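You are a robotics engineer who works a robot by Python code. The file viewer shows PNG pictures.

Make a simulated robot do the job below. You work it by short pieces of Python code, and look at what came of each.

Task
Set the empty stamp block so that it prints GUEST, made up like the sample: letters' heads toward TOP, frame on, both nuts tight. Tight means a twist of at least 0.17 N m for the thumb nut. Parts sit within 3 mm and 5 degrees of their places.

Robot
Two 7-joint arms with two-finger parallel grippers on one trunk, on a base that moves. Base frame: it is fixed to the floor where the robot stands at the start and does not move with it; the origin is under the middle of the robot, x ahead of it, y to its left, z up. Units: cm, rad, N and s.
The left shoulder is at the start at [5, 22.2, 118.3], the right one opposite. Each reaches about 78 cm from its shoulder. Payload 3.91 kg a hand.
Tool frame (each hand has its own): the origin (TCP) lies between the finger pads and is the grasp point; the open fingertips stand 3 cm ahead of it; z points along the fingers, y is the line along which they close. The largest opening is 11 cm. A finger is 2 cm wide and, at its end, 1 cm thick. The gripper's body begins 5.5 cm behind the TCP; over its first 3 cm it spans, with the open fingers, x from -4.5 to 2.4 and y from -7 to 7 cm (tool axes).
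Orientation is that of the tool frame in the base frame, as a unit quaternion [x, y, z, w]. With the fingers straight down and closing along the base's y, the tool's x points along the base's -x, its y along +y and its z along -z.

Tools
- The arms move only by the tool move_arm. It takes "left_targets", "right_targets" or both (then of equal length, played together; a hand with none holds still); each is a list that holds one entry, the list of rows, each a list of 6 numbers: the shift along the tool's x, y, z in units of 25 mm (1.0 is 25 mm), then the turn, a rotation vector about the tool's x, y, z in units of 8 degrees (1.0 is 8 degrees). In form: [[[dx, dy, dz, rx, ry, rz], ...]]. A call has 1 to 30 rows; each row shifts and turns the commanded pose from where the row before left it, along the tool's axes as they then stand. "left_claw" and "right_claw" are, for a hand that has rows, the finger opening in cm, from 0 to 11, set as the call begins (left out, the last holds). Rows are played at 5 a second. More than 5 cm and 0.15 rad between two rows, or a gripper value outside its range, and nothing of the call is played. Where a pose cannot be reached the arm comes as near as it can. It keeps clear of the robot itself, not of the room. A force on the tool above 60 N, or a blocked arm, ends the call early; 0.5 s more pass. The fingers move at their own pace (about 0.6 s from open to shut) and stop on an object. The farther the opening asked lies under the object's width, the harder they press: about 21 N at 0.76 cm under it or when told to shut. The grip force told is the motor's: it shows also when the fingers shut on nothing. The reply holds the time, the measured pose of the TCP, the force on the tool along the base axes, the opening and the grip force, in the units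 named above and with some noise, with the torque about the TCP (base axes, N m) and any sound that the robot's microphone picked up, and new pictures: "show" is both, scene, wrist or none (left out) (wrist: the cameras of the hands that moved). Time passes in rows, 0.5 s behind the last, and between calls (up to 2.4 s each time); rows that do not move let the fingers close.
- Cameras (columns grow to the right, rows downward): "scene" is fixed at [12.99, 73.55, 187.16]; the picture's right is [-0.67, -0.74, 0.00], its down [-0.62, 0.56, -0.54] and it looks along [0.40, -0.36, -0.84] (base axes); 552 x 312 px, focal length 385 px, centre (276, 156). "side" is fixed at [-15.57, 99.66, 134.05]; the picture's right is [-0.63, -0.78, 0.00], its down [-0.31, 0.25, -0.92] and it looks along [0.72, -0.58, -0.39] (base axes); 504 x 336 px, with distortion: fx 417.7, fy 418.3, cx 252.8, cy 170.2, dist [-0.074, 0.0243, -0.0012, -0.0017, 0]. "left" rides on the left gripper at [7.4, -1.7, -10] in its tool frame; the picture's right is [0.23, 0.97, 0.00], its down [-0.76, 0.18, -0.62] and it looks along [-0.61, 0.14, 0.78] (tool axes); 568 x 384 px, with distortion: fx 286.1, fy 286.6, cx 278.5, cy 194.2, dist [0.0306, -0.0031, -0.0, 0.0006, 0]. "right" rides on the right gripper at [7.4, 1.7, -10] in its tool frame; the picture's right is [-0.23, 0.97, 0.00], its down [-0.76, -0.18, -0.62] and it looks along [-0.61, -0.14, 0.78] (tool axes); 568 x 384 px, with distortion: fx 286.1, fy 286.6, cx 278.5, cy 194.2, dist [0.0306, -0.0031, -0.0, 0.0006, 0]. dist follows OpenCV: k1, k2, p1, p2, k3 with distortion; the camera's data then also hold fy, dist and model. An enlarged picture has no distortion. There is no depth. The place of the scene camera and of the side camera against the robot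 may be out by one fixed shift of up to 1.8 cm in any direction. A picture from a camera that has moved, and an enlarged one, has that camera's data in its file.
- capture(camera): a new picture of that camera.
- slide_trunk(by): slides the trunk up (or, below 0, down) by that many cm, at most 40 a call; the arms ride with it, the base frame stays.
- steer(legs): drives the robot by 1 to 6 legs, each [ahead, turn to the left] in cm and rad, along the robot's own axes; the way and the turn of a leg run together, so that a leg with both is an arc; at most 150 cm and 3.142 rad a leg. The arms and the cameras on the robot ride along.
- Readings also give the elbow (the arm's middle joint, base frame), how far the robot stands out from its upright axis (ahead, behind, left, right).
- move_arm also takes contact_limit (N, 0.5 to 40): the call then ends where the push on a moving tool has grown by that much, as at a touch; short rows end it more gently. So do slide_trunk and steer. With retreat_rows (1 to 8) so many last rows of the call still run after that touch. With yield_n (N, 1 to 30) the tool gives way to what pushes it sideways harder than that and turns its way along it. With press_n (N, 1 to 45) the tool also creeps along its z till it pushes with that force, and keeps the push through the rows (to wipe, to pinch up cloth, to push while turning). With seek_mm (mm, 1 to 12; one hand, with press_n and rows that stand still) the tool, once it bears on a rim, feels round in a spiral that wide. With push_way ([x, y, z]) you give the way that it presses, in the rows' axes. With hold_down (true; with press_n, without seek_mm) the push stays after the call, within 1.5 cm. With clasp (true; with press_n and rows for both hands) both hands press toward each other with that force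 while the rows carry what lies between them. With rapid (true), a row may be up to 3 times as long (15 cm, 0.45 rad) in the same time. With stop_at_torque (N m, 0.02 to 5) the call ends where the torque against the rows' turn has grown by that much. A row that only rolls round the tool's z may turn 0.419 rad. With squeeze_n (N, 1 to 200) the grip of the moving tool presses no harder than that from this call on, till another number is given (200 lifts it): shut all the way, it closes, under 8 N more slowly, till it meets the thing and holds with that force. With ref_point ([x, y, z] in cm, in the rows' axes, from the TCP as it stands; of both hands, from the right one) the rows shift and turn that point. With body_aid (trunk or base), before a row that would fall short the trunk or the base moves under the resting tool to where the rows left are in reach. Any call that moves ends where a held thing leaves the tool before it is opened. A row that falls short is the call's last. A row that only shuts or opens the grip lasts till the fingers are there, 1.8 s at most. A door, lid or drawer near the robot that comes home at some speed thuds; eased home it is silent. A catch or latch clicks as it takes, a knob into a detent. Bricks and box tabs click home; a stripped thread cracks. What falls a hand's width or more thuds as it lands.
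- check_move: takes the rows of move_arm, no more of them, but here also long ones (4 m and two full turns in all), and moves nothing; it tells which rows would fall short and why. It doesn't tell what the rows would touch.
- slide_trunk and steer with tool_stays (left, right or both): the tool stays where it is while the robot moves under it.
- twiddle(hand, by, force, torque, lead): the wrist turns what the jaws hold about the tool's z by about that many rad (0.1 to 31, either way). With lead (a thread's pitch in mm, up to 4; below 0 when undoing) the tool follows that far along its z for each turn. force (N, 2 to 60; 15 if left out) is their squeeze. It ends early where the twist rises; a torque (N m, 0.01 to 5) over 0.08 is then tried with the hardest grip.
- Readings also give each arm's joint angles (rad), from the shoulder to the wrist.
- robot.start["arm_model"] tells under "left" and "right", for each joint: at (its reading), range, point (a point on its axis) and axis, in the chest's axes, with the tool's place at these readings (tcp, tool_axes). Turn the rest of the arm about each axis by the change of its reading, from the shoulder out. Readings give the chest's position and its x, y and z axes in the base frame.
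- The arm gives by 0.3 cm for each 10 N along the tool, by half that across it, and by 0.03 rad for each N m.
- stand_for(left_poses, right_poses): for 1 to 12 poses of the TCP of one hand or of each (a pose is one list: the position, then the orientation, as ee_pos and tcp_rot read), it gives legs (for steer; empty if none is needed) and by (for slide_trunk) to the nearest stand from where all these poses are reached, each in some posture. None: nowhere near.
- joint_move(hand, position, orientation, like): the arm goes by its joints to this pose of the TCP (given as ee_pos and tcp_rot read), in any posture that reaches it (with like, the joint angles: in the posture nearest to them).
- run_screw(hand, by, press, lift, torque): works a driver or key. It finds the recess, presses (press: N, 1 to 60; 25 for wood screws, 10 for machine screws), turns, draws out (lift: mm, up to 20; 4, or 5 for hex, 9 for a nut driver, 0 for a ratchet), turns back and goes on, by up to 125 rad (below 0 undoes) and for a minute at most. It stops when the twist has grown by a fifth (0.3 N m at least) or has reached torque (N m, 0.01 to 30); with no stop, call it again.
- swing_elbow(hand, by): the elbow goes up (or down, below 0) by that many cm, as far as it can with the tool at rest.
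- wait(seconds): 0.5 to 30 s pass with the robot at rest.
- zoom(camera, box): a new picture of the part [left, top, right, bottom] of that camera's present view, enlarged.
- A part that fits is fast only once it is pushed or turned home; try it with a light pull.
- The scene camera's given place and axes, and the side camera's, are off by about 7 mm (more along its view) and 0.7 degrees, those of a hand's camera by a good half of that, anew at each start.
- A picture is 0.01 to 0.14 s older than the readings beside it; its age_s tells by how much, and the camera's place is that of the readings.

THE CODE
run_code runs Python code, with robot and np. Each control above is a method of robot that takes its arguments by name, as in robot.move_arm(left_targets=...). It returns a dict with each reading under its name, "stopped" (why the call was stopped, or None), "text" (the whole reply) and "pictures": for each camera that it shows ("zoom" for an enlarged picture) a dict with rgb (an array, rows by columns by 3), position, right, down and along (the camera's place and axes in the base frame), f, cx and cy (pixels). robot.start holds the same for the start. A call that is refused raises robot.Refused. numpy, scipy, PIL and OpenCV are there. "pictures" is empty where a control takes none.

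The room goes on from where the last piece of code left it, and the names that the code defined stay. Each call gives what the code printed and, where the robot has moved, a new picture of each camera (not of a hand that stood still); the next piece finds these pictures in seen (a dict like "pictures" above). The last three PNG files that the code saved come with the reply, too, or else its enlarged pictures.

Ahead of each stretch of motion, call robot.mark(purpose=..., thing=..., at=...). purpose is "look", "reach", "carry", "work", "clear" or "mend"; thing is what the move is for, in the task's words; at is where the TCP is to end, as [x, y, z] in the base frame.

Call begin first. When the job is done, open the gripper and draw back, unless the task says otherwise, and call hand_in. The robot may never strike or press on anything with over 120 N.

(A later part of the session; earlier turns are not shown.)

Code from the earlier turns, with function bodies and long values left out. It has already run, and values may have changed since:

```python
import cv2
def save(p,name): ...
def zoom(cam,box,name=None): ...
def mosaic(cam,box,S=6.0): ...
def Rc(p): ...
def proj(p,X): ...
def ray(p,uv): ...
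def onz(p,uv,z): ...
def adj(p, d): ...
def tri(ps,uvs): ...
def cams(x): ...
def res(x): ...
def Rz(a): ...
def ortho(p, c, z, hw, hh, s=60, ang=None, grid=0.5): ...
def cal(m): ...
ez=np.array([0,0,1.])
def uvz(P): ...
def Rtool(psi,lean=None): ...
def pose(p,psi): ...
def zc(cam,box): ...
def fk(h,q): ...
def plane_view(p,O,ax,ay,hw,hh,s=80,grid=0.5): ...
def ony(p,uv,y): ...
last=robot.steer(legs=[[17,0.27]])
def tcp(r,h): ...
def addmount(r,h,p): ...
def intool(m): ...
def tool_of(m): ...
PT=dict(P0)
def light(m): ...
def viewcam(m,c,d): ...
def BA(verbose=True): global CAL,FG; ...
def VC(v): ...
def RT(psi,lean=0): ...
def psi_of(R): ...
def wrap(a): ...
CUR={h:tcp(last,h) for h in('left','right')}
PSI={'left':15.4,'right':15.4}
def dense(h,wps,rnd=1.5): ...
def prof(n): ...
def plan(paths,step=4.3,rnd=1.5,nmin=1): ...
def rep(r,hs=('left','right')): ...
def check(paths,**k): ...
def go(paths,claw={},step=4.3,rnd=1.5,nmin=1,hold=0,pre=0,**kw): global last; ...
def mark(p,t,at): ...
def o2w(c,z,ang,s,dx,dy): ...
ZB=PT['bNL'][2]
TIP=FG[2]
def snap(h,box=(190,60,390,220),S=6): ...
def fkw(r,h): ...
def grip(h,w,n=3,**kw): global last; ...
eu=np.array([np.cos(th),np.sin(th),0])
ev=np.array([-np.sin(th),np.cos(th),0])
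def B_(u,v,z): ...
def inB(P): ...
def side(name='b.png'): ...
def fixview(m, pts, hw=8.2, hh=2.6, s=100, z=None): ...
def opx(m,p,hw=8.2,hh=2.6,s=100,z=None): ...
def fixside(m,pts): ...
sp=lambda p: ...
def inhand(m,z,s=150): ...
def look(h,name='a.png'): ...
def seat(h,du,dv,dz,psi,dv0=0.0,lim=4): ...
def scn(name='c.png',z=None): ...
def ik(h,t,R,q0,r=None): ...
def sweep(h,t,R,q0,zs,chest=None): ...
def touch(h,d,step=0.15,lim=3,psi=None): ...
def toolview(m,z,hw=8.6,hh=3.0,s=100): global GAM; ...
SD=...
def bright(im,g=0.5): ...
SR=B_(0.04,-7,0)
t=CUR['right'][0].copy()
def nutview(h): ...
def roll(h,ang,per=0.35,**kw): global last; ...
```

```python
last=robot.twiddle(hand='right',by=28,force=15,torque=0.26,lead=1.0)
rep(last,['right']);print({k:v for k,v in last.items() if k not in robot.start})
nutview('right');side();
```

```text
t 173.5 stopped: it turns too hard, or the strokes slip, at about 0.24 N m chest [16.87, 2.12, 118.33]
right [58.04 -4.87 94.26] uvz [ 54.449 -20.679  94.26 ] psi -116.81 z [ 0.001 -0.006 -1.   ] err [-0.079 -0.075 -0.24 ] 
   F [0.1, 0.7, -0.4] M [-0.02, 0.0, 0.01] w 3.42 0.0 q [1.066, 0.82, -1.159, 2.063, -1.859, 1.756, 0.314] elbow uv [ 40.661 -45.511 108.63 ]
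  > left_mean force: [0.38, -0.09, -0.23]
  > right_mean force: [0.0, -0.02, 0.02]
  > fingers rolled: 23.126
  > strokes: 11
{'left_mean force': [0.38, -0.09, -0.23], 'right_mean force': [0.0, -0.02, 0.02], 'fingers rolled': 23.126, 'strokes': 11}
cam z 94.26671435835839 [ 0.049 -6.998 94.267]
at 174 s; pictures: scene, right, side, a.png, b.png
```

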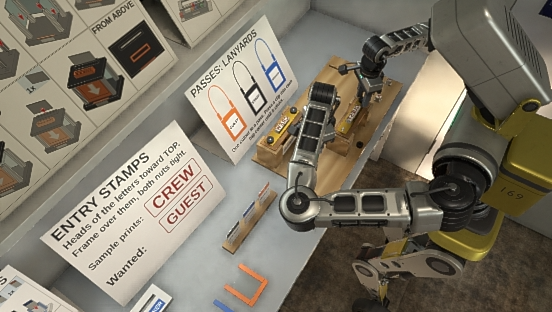

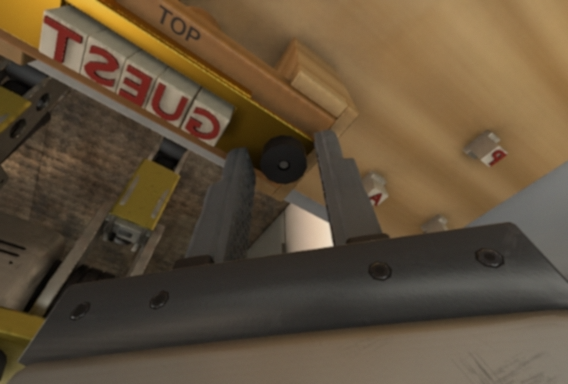

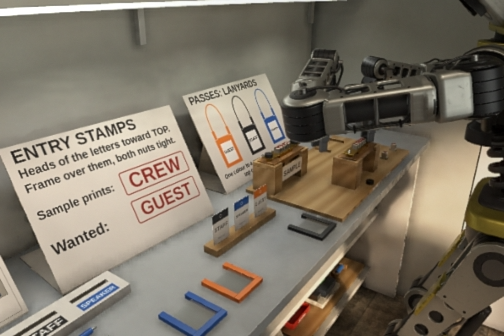

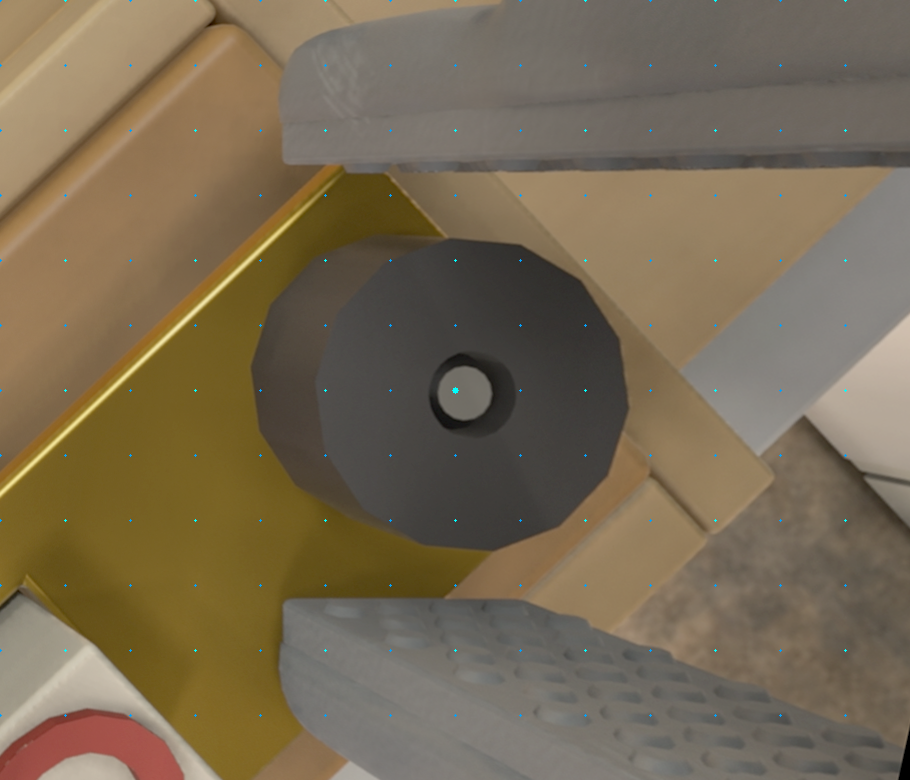

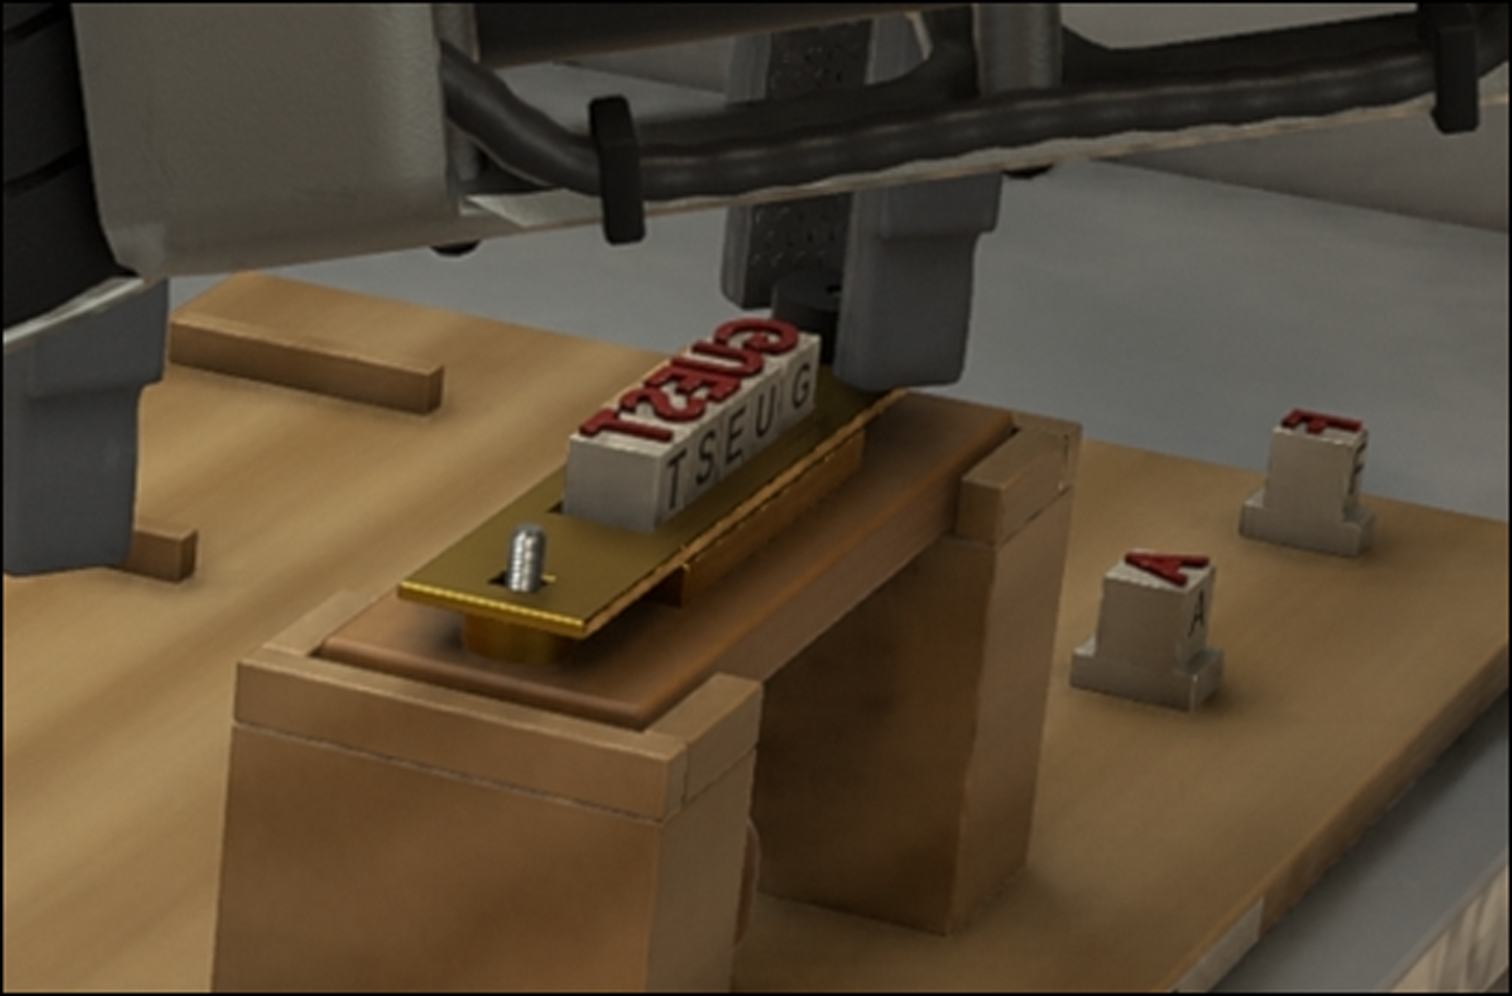

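```python
t,R=tcp(last,'right');PSI['right']+=wrap(psi_of(R)-PSI['right']);CUR['right']=(np.r_[CUR['right'][0][:2],94.28],RT(PSI['right']))
grip('right',0,n=3,squeeze_n=200)
for i in range(3):
    last=robot.move_arm(right_targets=[[[0,0,0,0,0,0.35]]*2+[[0.]*6]])
    print(last['right_moment'],last['right_ft_force'],last['right_width'],last['right_gripper_force'],psi_of(tcp(last,'right')[1]),last['stopped'],[l for l in last['text'].split('\n') if 'sound' in l])
    if last['right_moment'][2]>0.23:break
t,R=tcp(last,'right');PSI['right']+=wrap(psi_of(R)-PSI['right']);CUR['right']=(CUR['right'][0],RT(PSI['right']))
nutview('right');
```

```text
t 174.5 stopped: None chest [16.87, 2.12, 118.33]
right [58.04 -4.88 94.25] uvz [ 54.447 -20.689  94.25 ] psi -116.81 z [ 0.002 -0.003 -1.   ] err [-0.079 -0.085 -0.03 ] 
   F [-0.4, -1.4, -0.2] M [-0.02, -0.03, 0.01] w 2.3 21.2 q [1.066, 0.82, -1.159, 2.063, -1.859, 1.756, 0.311] elbow uv [ 40.661 -45.511 108.63 ]
  > left_mean force: [-0.07, -0.06, 0.23]
  > right_mean force: [-0.28, -0.12, 0.13]
  > right joints allow a turn about the tool's z of: [2.793, -3.316]
[0.0, 0.0, 0.06] [0.2, -0.5, 0.5] 2.3 21.0 -122.10200927940747 None []
[0.0, 0.02, 0.07] [0.7, -0.5, 0.9] 2.25 21.4 -127.94540594825745 None []
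[0.03, 0.01, -0.02] [-1.2, 0.6, -0.8] 2.23 21.6 -133.3316027618992 None []
cam z 94.37226769867223 [-0.054 -7.005 94.372]
at 177 s; pictures: scene, right, side, a.png
```

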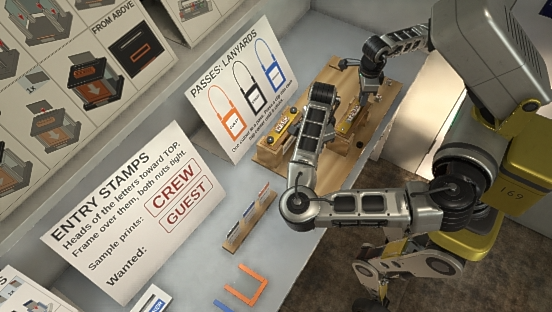

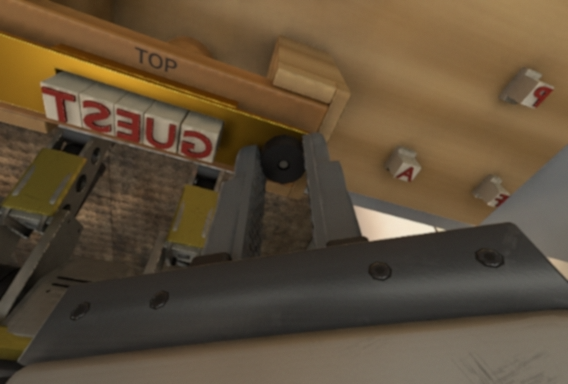

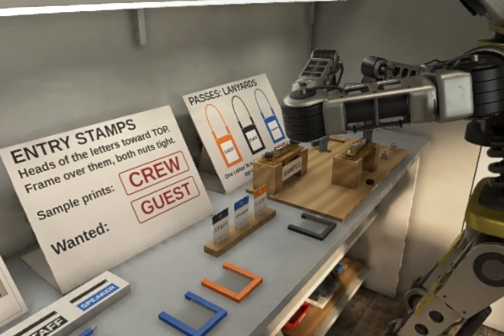

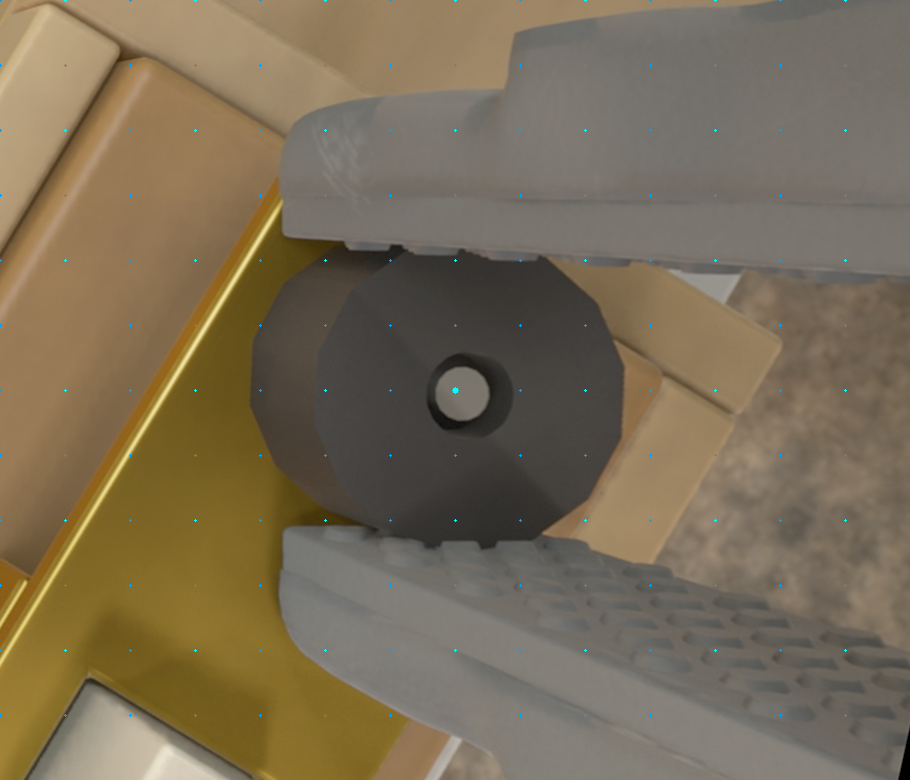

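```python
roll('right',1.2,per=0.3,stop_at_torque=0.22)
nutview('right');
```

```text
t 177.7 stopped: stopped in row 3 (right hand): the torque grew by the amount asked; the commanded pose is now the measured one chest [16.88, 2.12, 118.33]
right [58.02 -4.86 94.25] uvz [ 54.433 -20.664  94.25 ] psi -146.03 z [ 0.    -0.008 -1.   ] err [-0.099 -0.065  0.   ] 
   F [0.7, -0.9, 0.9] M [0.16, -0.02, -0.09] w 2.17 21.4 q [1.031, 0.808, -1.115, 2.063, -1.876, 1.787, 0.813] elbow uv [ 40.315 -45.411 107.89 ]
  > right joints allow a turn about the tool's z of: [2.269, -3.84]
  > stopped in row 3 (right hand): the torque grew by the amount asked; the commanded pose is now the measured one
cam z 94.26985033409505 [-0.025 -6.973 94.27 ]
at 178 s; pictures: scene, right, side, a.png
```

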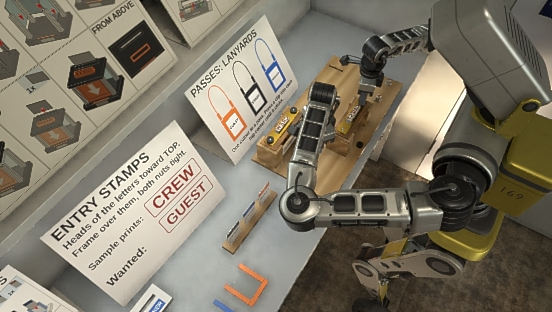

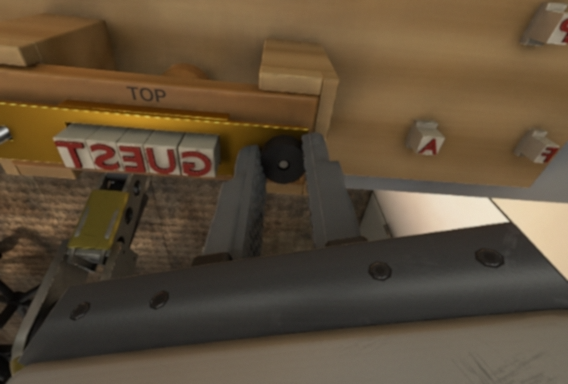

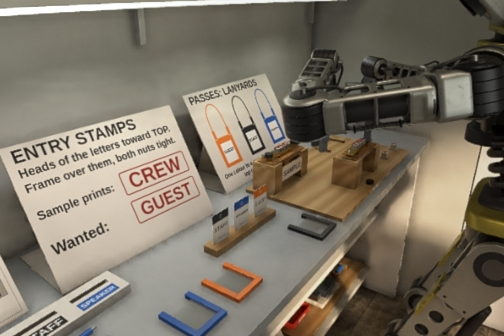

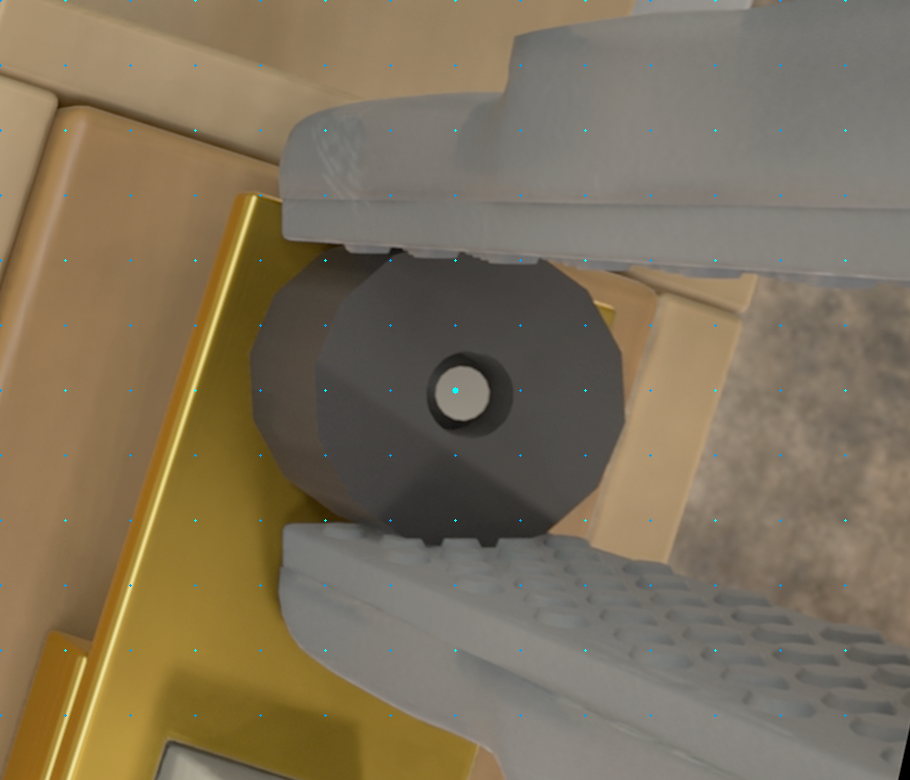

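```python
Mn0=snap('right',(200,70,380,220))
mark('mend','thumb nut',SR+(91.15+3.22)*ez)
last=robot.twiddle(hand='right',by=3.0,force=21,torque=0.26,lead=0.3)
rep(last,['right'])
Mn1=snap('right',(200,70,380,220))
save(bright(np.hstack([ortho(cal(m),SR,92.15,3,2.5,s=130) for m in(Mn0,Mn1)])),'a.png');side();
```

```text
t 183.5 stopped: the twist at the wrist rose to the torque asked for chest [16.87, 2.12, 118.33]
right [57.99 -4.84 94.24] uvz [ 54.409 -20.637  94.24 ] psi -150.70 z [-0.003 -0.005 -1.   ] err [-0.129 -0.045 -0.01 ] 
   F [0.1, 0.1, -0.2] M [-0.04, -0.03, -0.03] w 3.46 0.1 q [1.023, 0.806, -1.107, 2.063, -1.878, 1.789, 0.894] elbow uv [ 40.598 -45.295 107.75 ]
  > left_mean force: [0.12, -0.09, 0.18]
  > right_mean force: [0.16, 0.13, -0.39]
  > fingers rolled: 0.035
  > strokes: 2
at 184 s; pictures: scene, right, side, a.png, b.png
```

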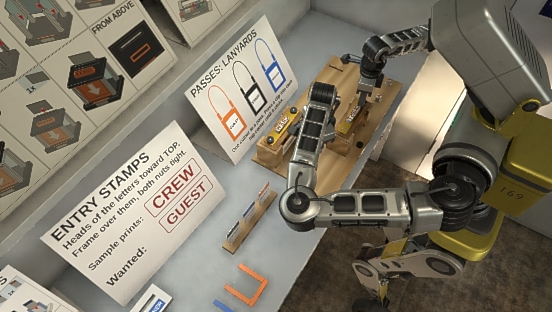

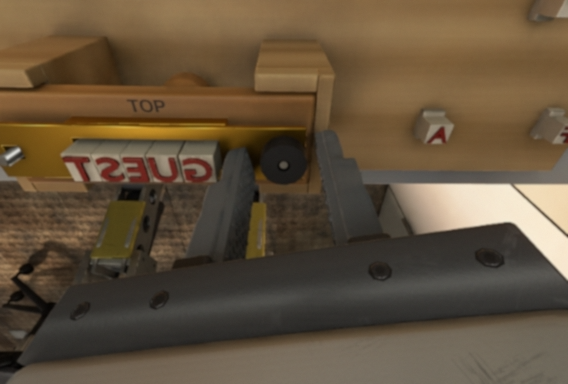

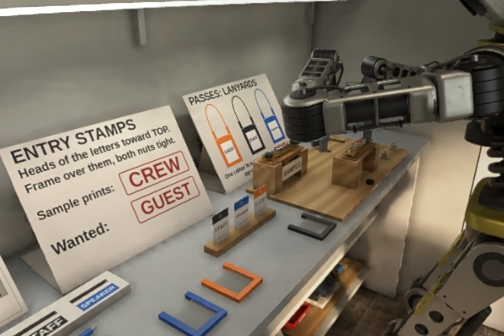

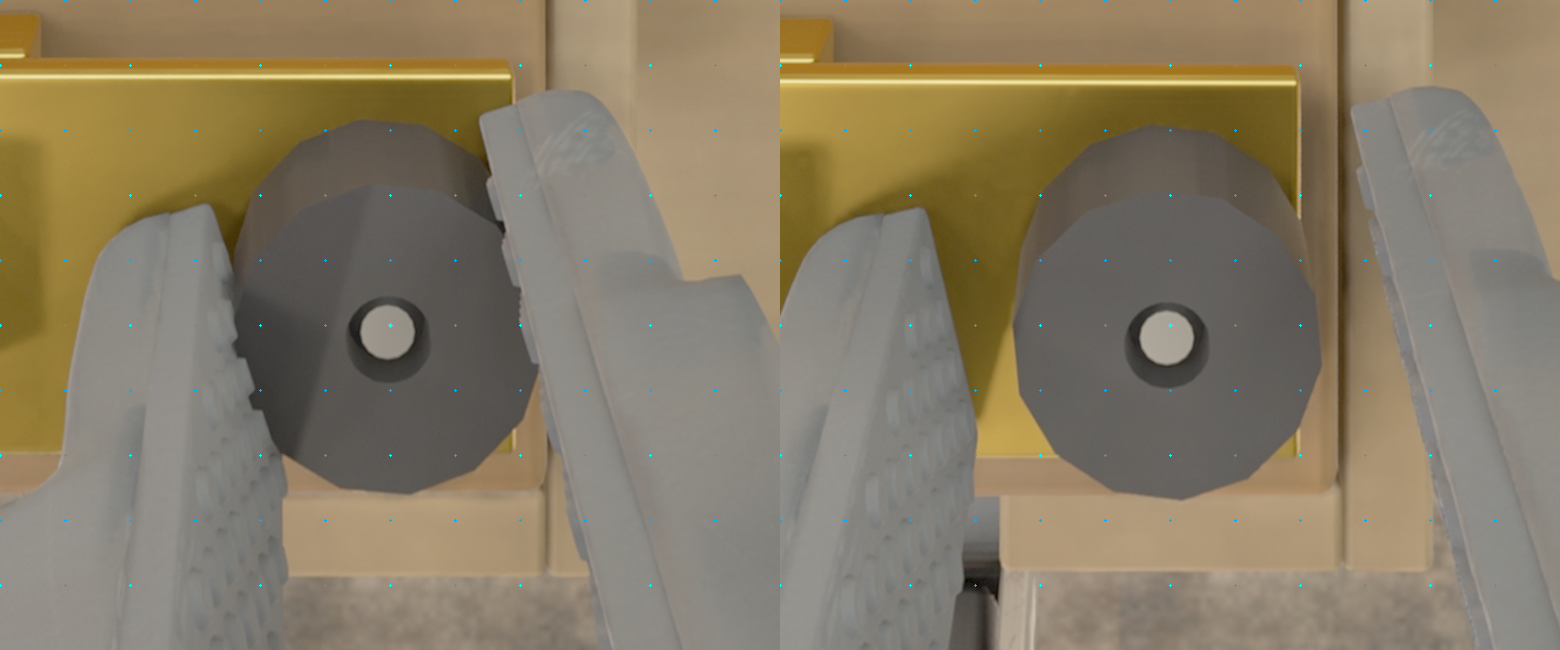

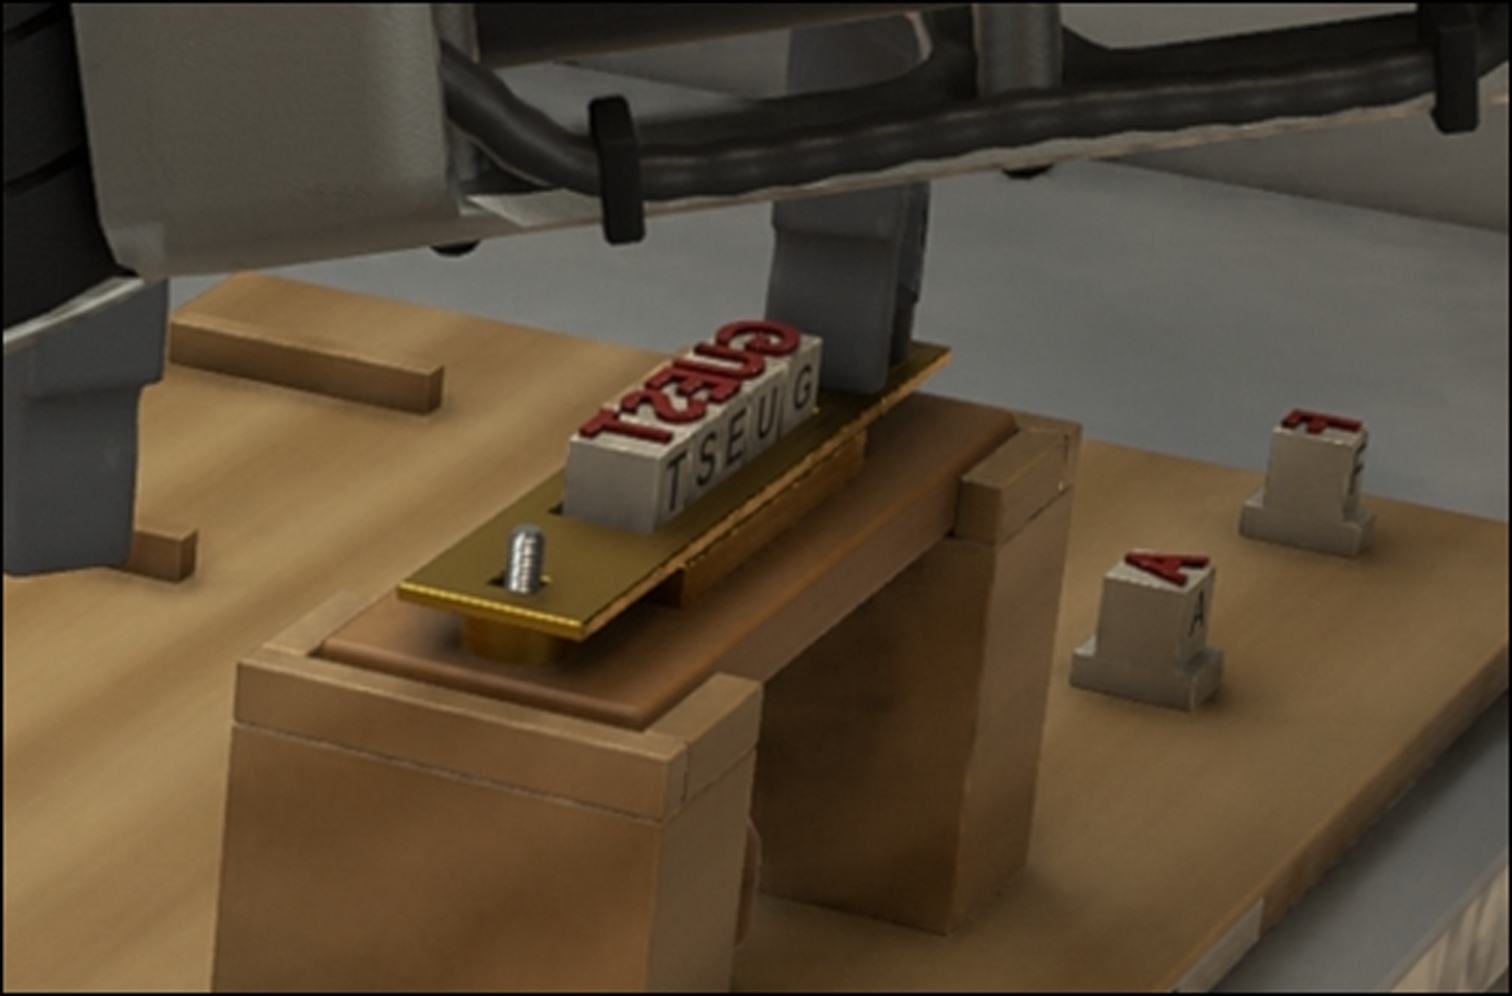

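```python
def onu(p,uv,u):
    d=ray(p,uv);return p['position']+d*(u-inB(p['position'])[0])/(d@eu)
def onv(p,uv,v):
    d=ray(p,uv);return p['position']+d*(v-inB(p['position'])[1])/(d@ev)
print('rail corner',inB(onv(SD,sp((586,391)),-3.33)),'tcp z ~84.9')
t,R=tcp(last,'right');PSI['right']+=wrap(psi_of(R)-PSI['right']);CUR['right']=((t+tool_of(Mn1)[0])/2,RT(PSI['right']))
restR=B_(0,-24,102)
mark('clear','thumb nut',restR)
go({'right':[(CUR['right'][0]+3.5*ez,PSI['right']),(restR,PSI['right'])]},rnd=1.0,step=3.5)
N1=PT['nut1'].copy();gN1=np.r_[N1[:2],ZB+TIP+0.36]-0.05*eu;print(inB(gN1))
p={'left':[(gN1+13.3*ez+0.5*ev,198),(gN1+10.5*ez,198)]}
check(p)
mark('reach','thumb nut',gN1)
go(p,hold=2,step=3.8)
Ml20=snap('left',(220,20,360,140));print(uvz(tool_of(Ml20)[0]-CUR['left'][0]))
save(bright(inhand(Ml20,82.31)),'a.png');side();
```

```text
rail corner [ 3.086 -3.33  90.743] tcp z ~84.9
rows 8
t 185.5 stopped: None chest [16.87, 2.12, 118.32]
right [ 62.66 -20.94 101.93] uvz [ 54.461 -37.4   101.93 ] psi -150.57 z [-0.001 -0.002 -1.   ] err [-0.068  0.291 -0.07 ] 
   F [0.6, -0.2, 0.3] M [0.02, 0.01, 0.04] w 3.46 0.2 q [1.199, 1.293, -1.052, 1.988, -1.6, 1.759, 0.422] elbow uv [ 30.773 -52.964 115.6  ]
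  > right joints allow a turn about the tool's z of: [2.443, -3.316]
[-5.72   2.664 84.569]
{'left': 10} every row is in reach
rows 12
t 187.9 stopped: None chest [16.87, 2.12, 118.38]
left [49.73  2.7  94.89] uvz [ 48.548 -11.112  94.89 ] psi -162.06 z [ 0.007 -0.003 -1.   ] err [-0.15  -0.123 -0.179] 
   F [0.0, -0.7, -0.5] M [-0.02, 0.0, 0.03] w 3.4 0.1 q [1.367, 0.007, -1.534, 1.74, -1.777, 1.635, 1.768] elbow uv [ 51.381  17.526 112.21 ]
  > left_mean force: [0.19, -0.44, -0.37]
  > right_mean force: [0.07, 0.3, 0.18]
  > left joints allow a turn about the tool's z of: [4.712, -1.396]
[-0.146 -0.238 -0.246]
at 188 s; pictures: scene, right, left, side, a.png, b.png
```

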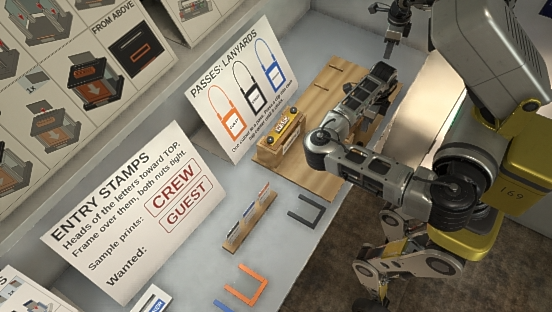

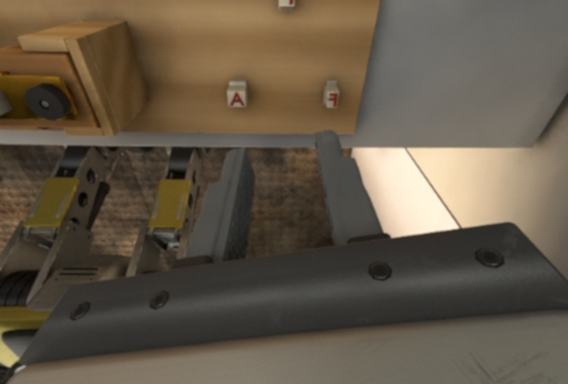

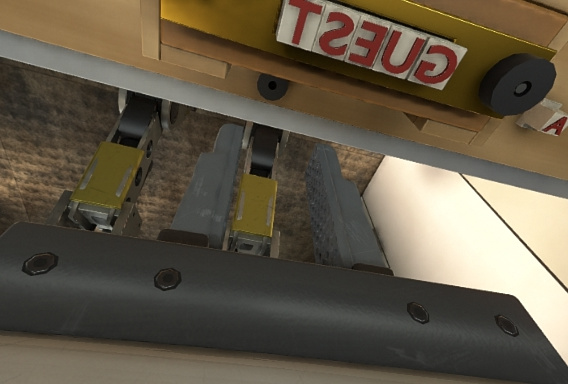

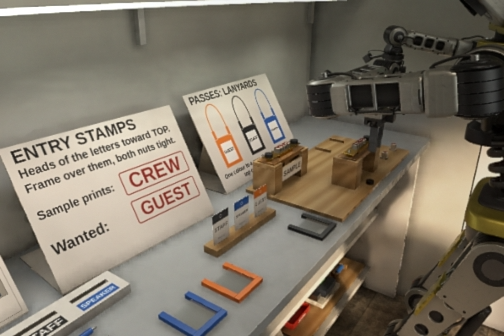

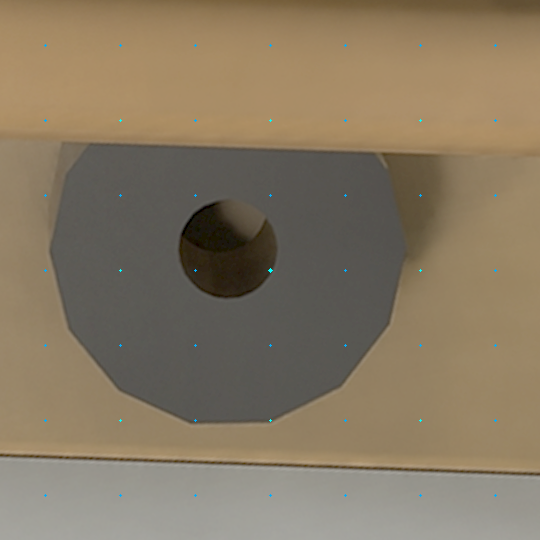

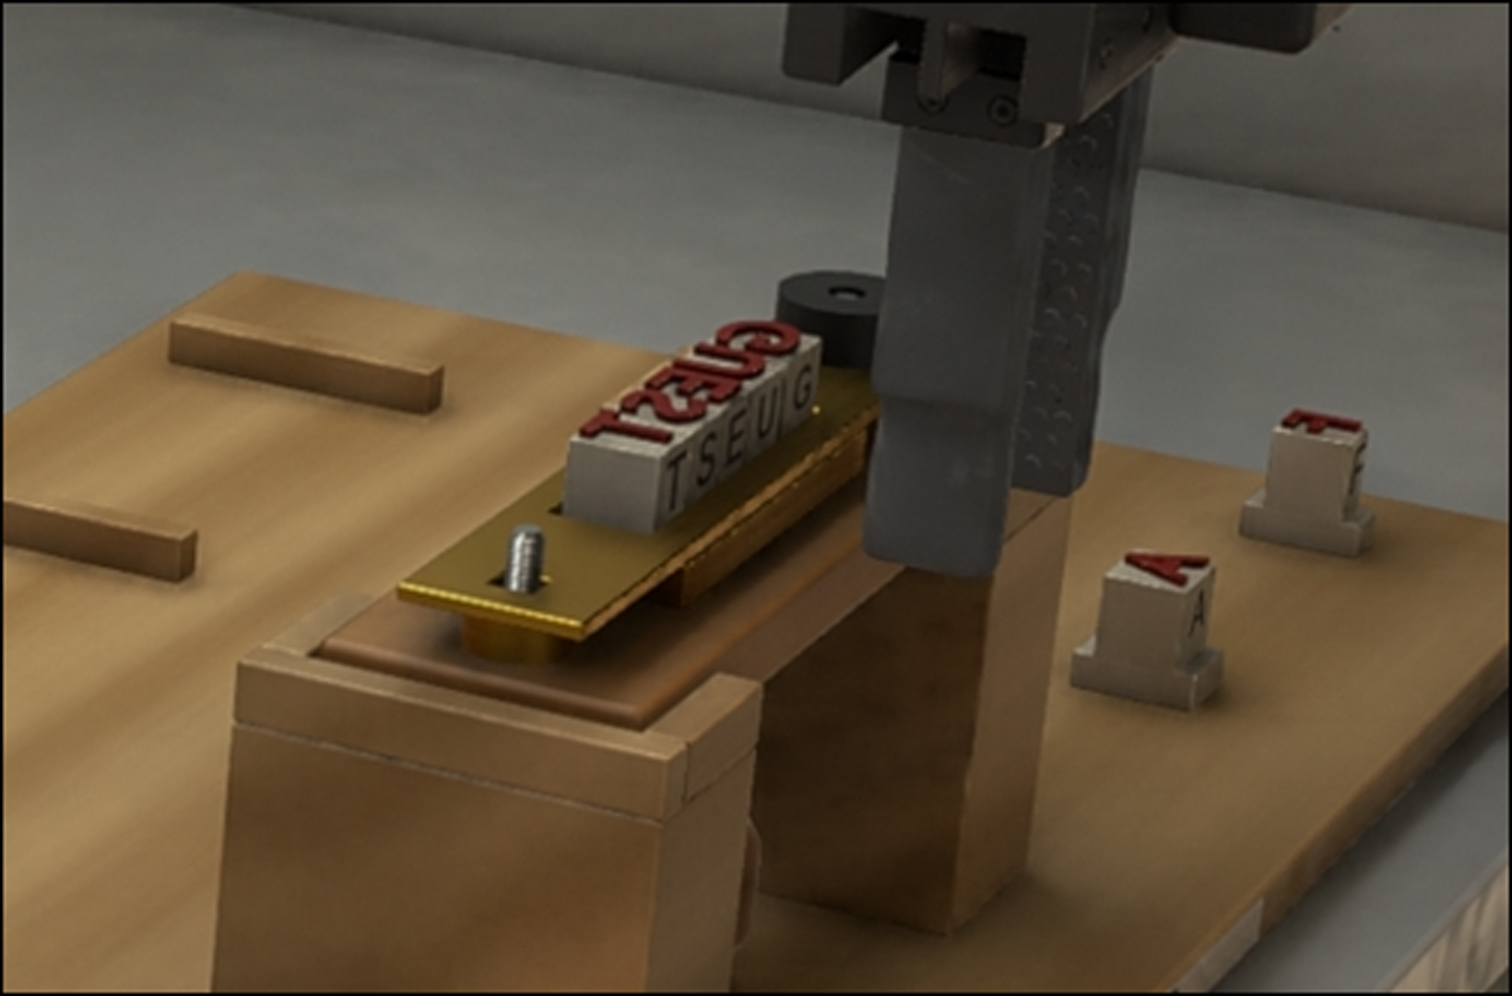

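```python
CUR['left']=(CUR['left'][0]-0.06*eu-0.16*ev-0.1*ez,CUR['left'][1])
go({'left':[(gN1+1.8*ez,197)]},step=3.0,hold=2)
def side2(name='b.png'):
    m=mosaic('side',[320,120,410,200],S=6);save(bright(cv2.resize(m['rgb'],None,fx=3,fy=3,interpolation=cv2.INTER_CUBIC),0.75),name);return m
Ms12=side2()
Ml21=snap('left',(220,20,360,140));print(uvz(tool_of(Ml21)[0]-CUR['left'][0]))
```

```text
rows 7
t 189.5 stopped: None chest [16.87, 2.13, 118.38]
left [49.82  3.01 86.2 ] uvz [ 48.72  -10.839  86.2  ] psi -163.09 z [ 0.006 -0.001 -1.   ] err [-0.06   0.187 -0.169] 
   F [-0.1, 0.2, -0.5] M [0.01, 0.03, 0.0] w 3.4 0.0 q [1.232, 0.014, -1.681, 1.656, -1.925, 1.489, 1.702] elbow uv [ 50.023  17.687 108.16 ]
  > left_mean force: [0.12, 0.13, -0.11]
  > right_mean force: [-0.23, -0.05, -0.02]
  > left joints allow a turn about the tool's z of: [4.712, -1.745]
[-0.064  0.004 -0.131]
at 190 s; pictures: scene, left, side, b.png
```

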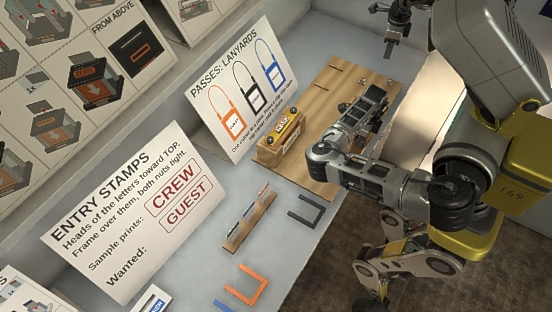

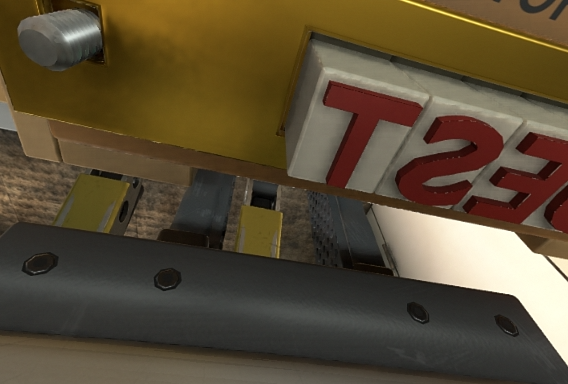

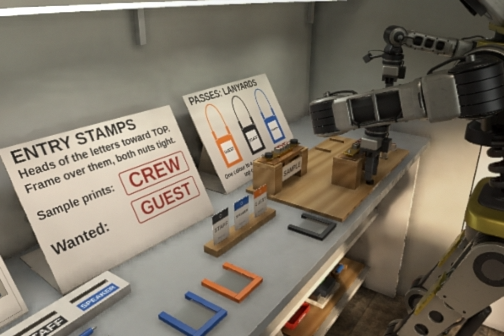

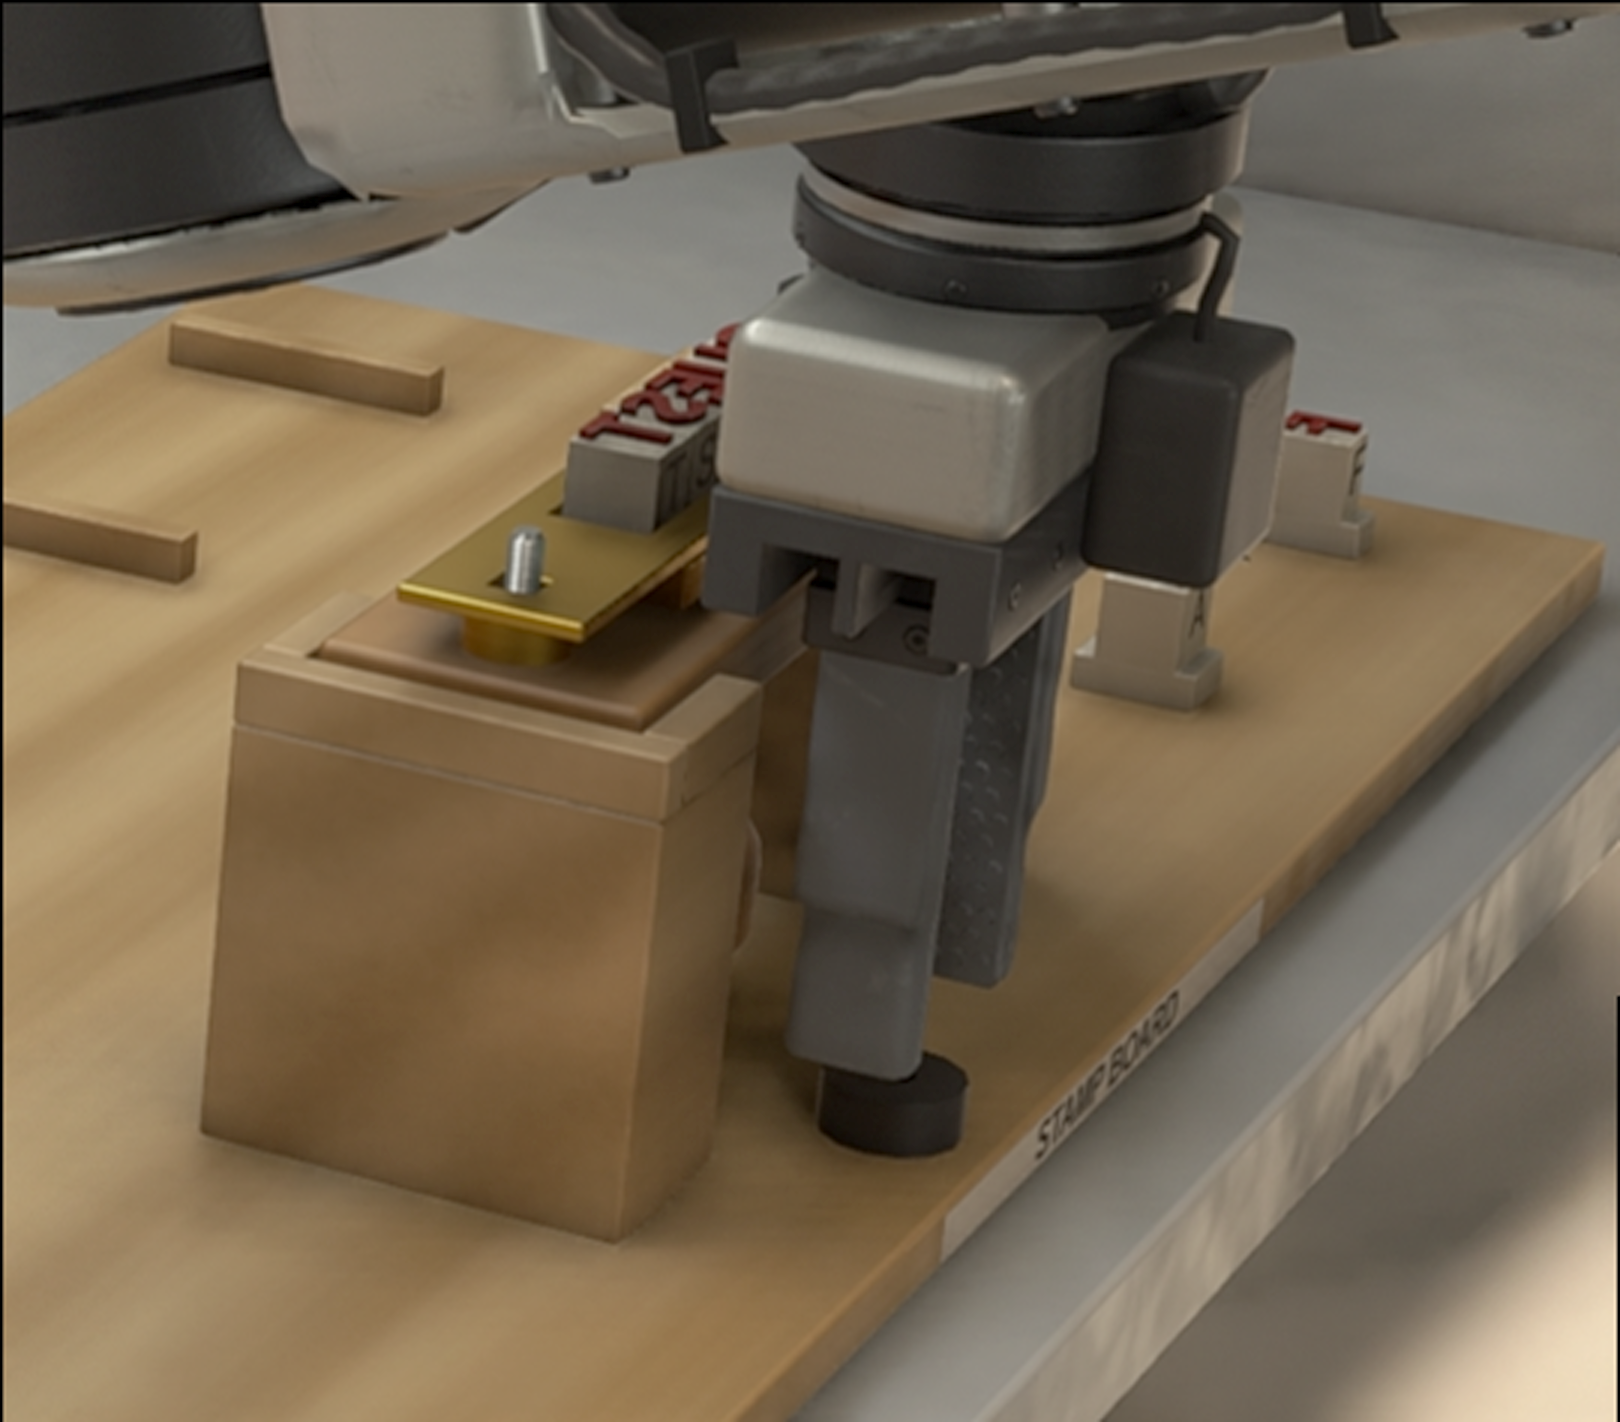

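```python
go({'left':[(CUR['left'][0]-1.68*ez+0.04*eu,197)]},step=0.4,contact_limit=3.5,hold=1)
if not last['stopped']: grip('left',0,n=4)
side2();
```

```text
rows 8
t 191.3 stopped: None chest [16.87, 2.12, 118.38]
left [49.77  2.8  84.81] uvz [ 48.614 -11.027  84.81 ] psi -163.09 z [ 0.009 -0.003 -1.   ] err [-0.148 -0.034  0.121] 
   F [0.6, -0.2, 0.4] M [0.03, 0.0, 0.04] w 3.4 0.0 q [1.21, 0.007, -1.703, 1.628, -1.948, 1.463, 1.691] elbow uv [ 49.717  17.744 107.66 ]
  > left joints allow a turn about the tool's z of: [4.712, -1.745]
t 192.5 stopped: None chest [16.87, 2.12, 118.38]
left [49.77  2.8  84.81] uvz [ 48.614 -11.027  84.81 ] psi -163.09 z [ 0.006 -0.001 -1.   ] err [-0.148 -0.034  0.121] 
   F [0.2, -0.1, 0.5] M [-0.01, 0.02, 0.0] w 2.17 21.1 q [1.21, 0.007, -1.703, 1.628, -1.948, 1.463, 1.691] elbow uv [ 49.913  17.594 107.52 ]
  > left_mean force: [-0.05, 0.04, -0.08]
  > right_mean force: [0.1, 0.18, -0.09]
  > left joints allow a turn about the tool's z of: [4.712, -1.745]
at 193 s; pictures: scene, left, side, b.png
```

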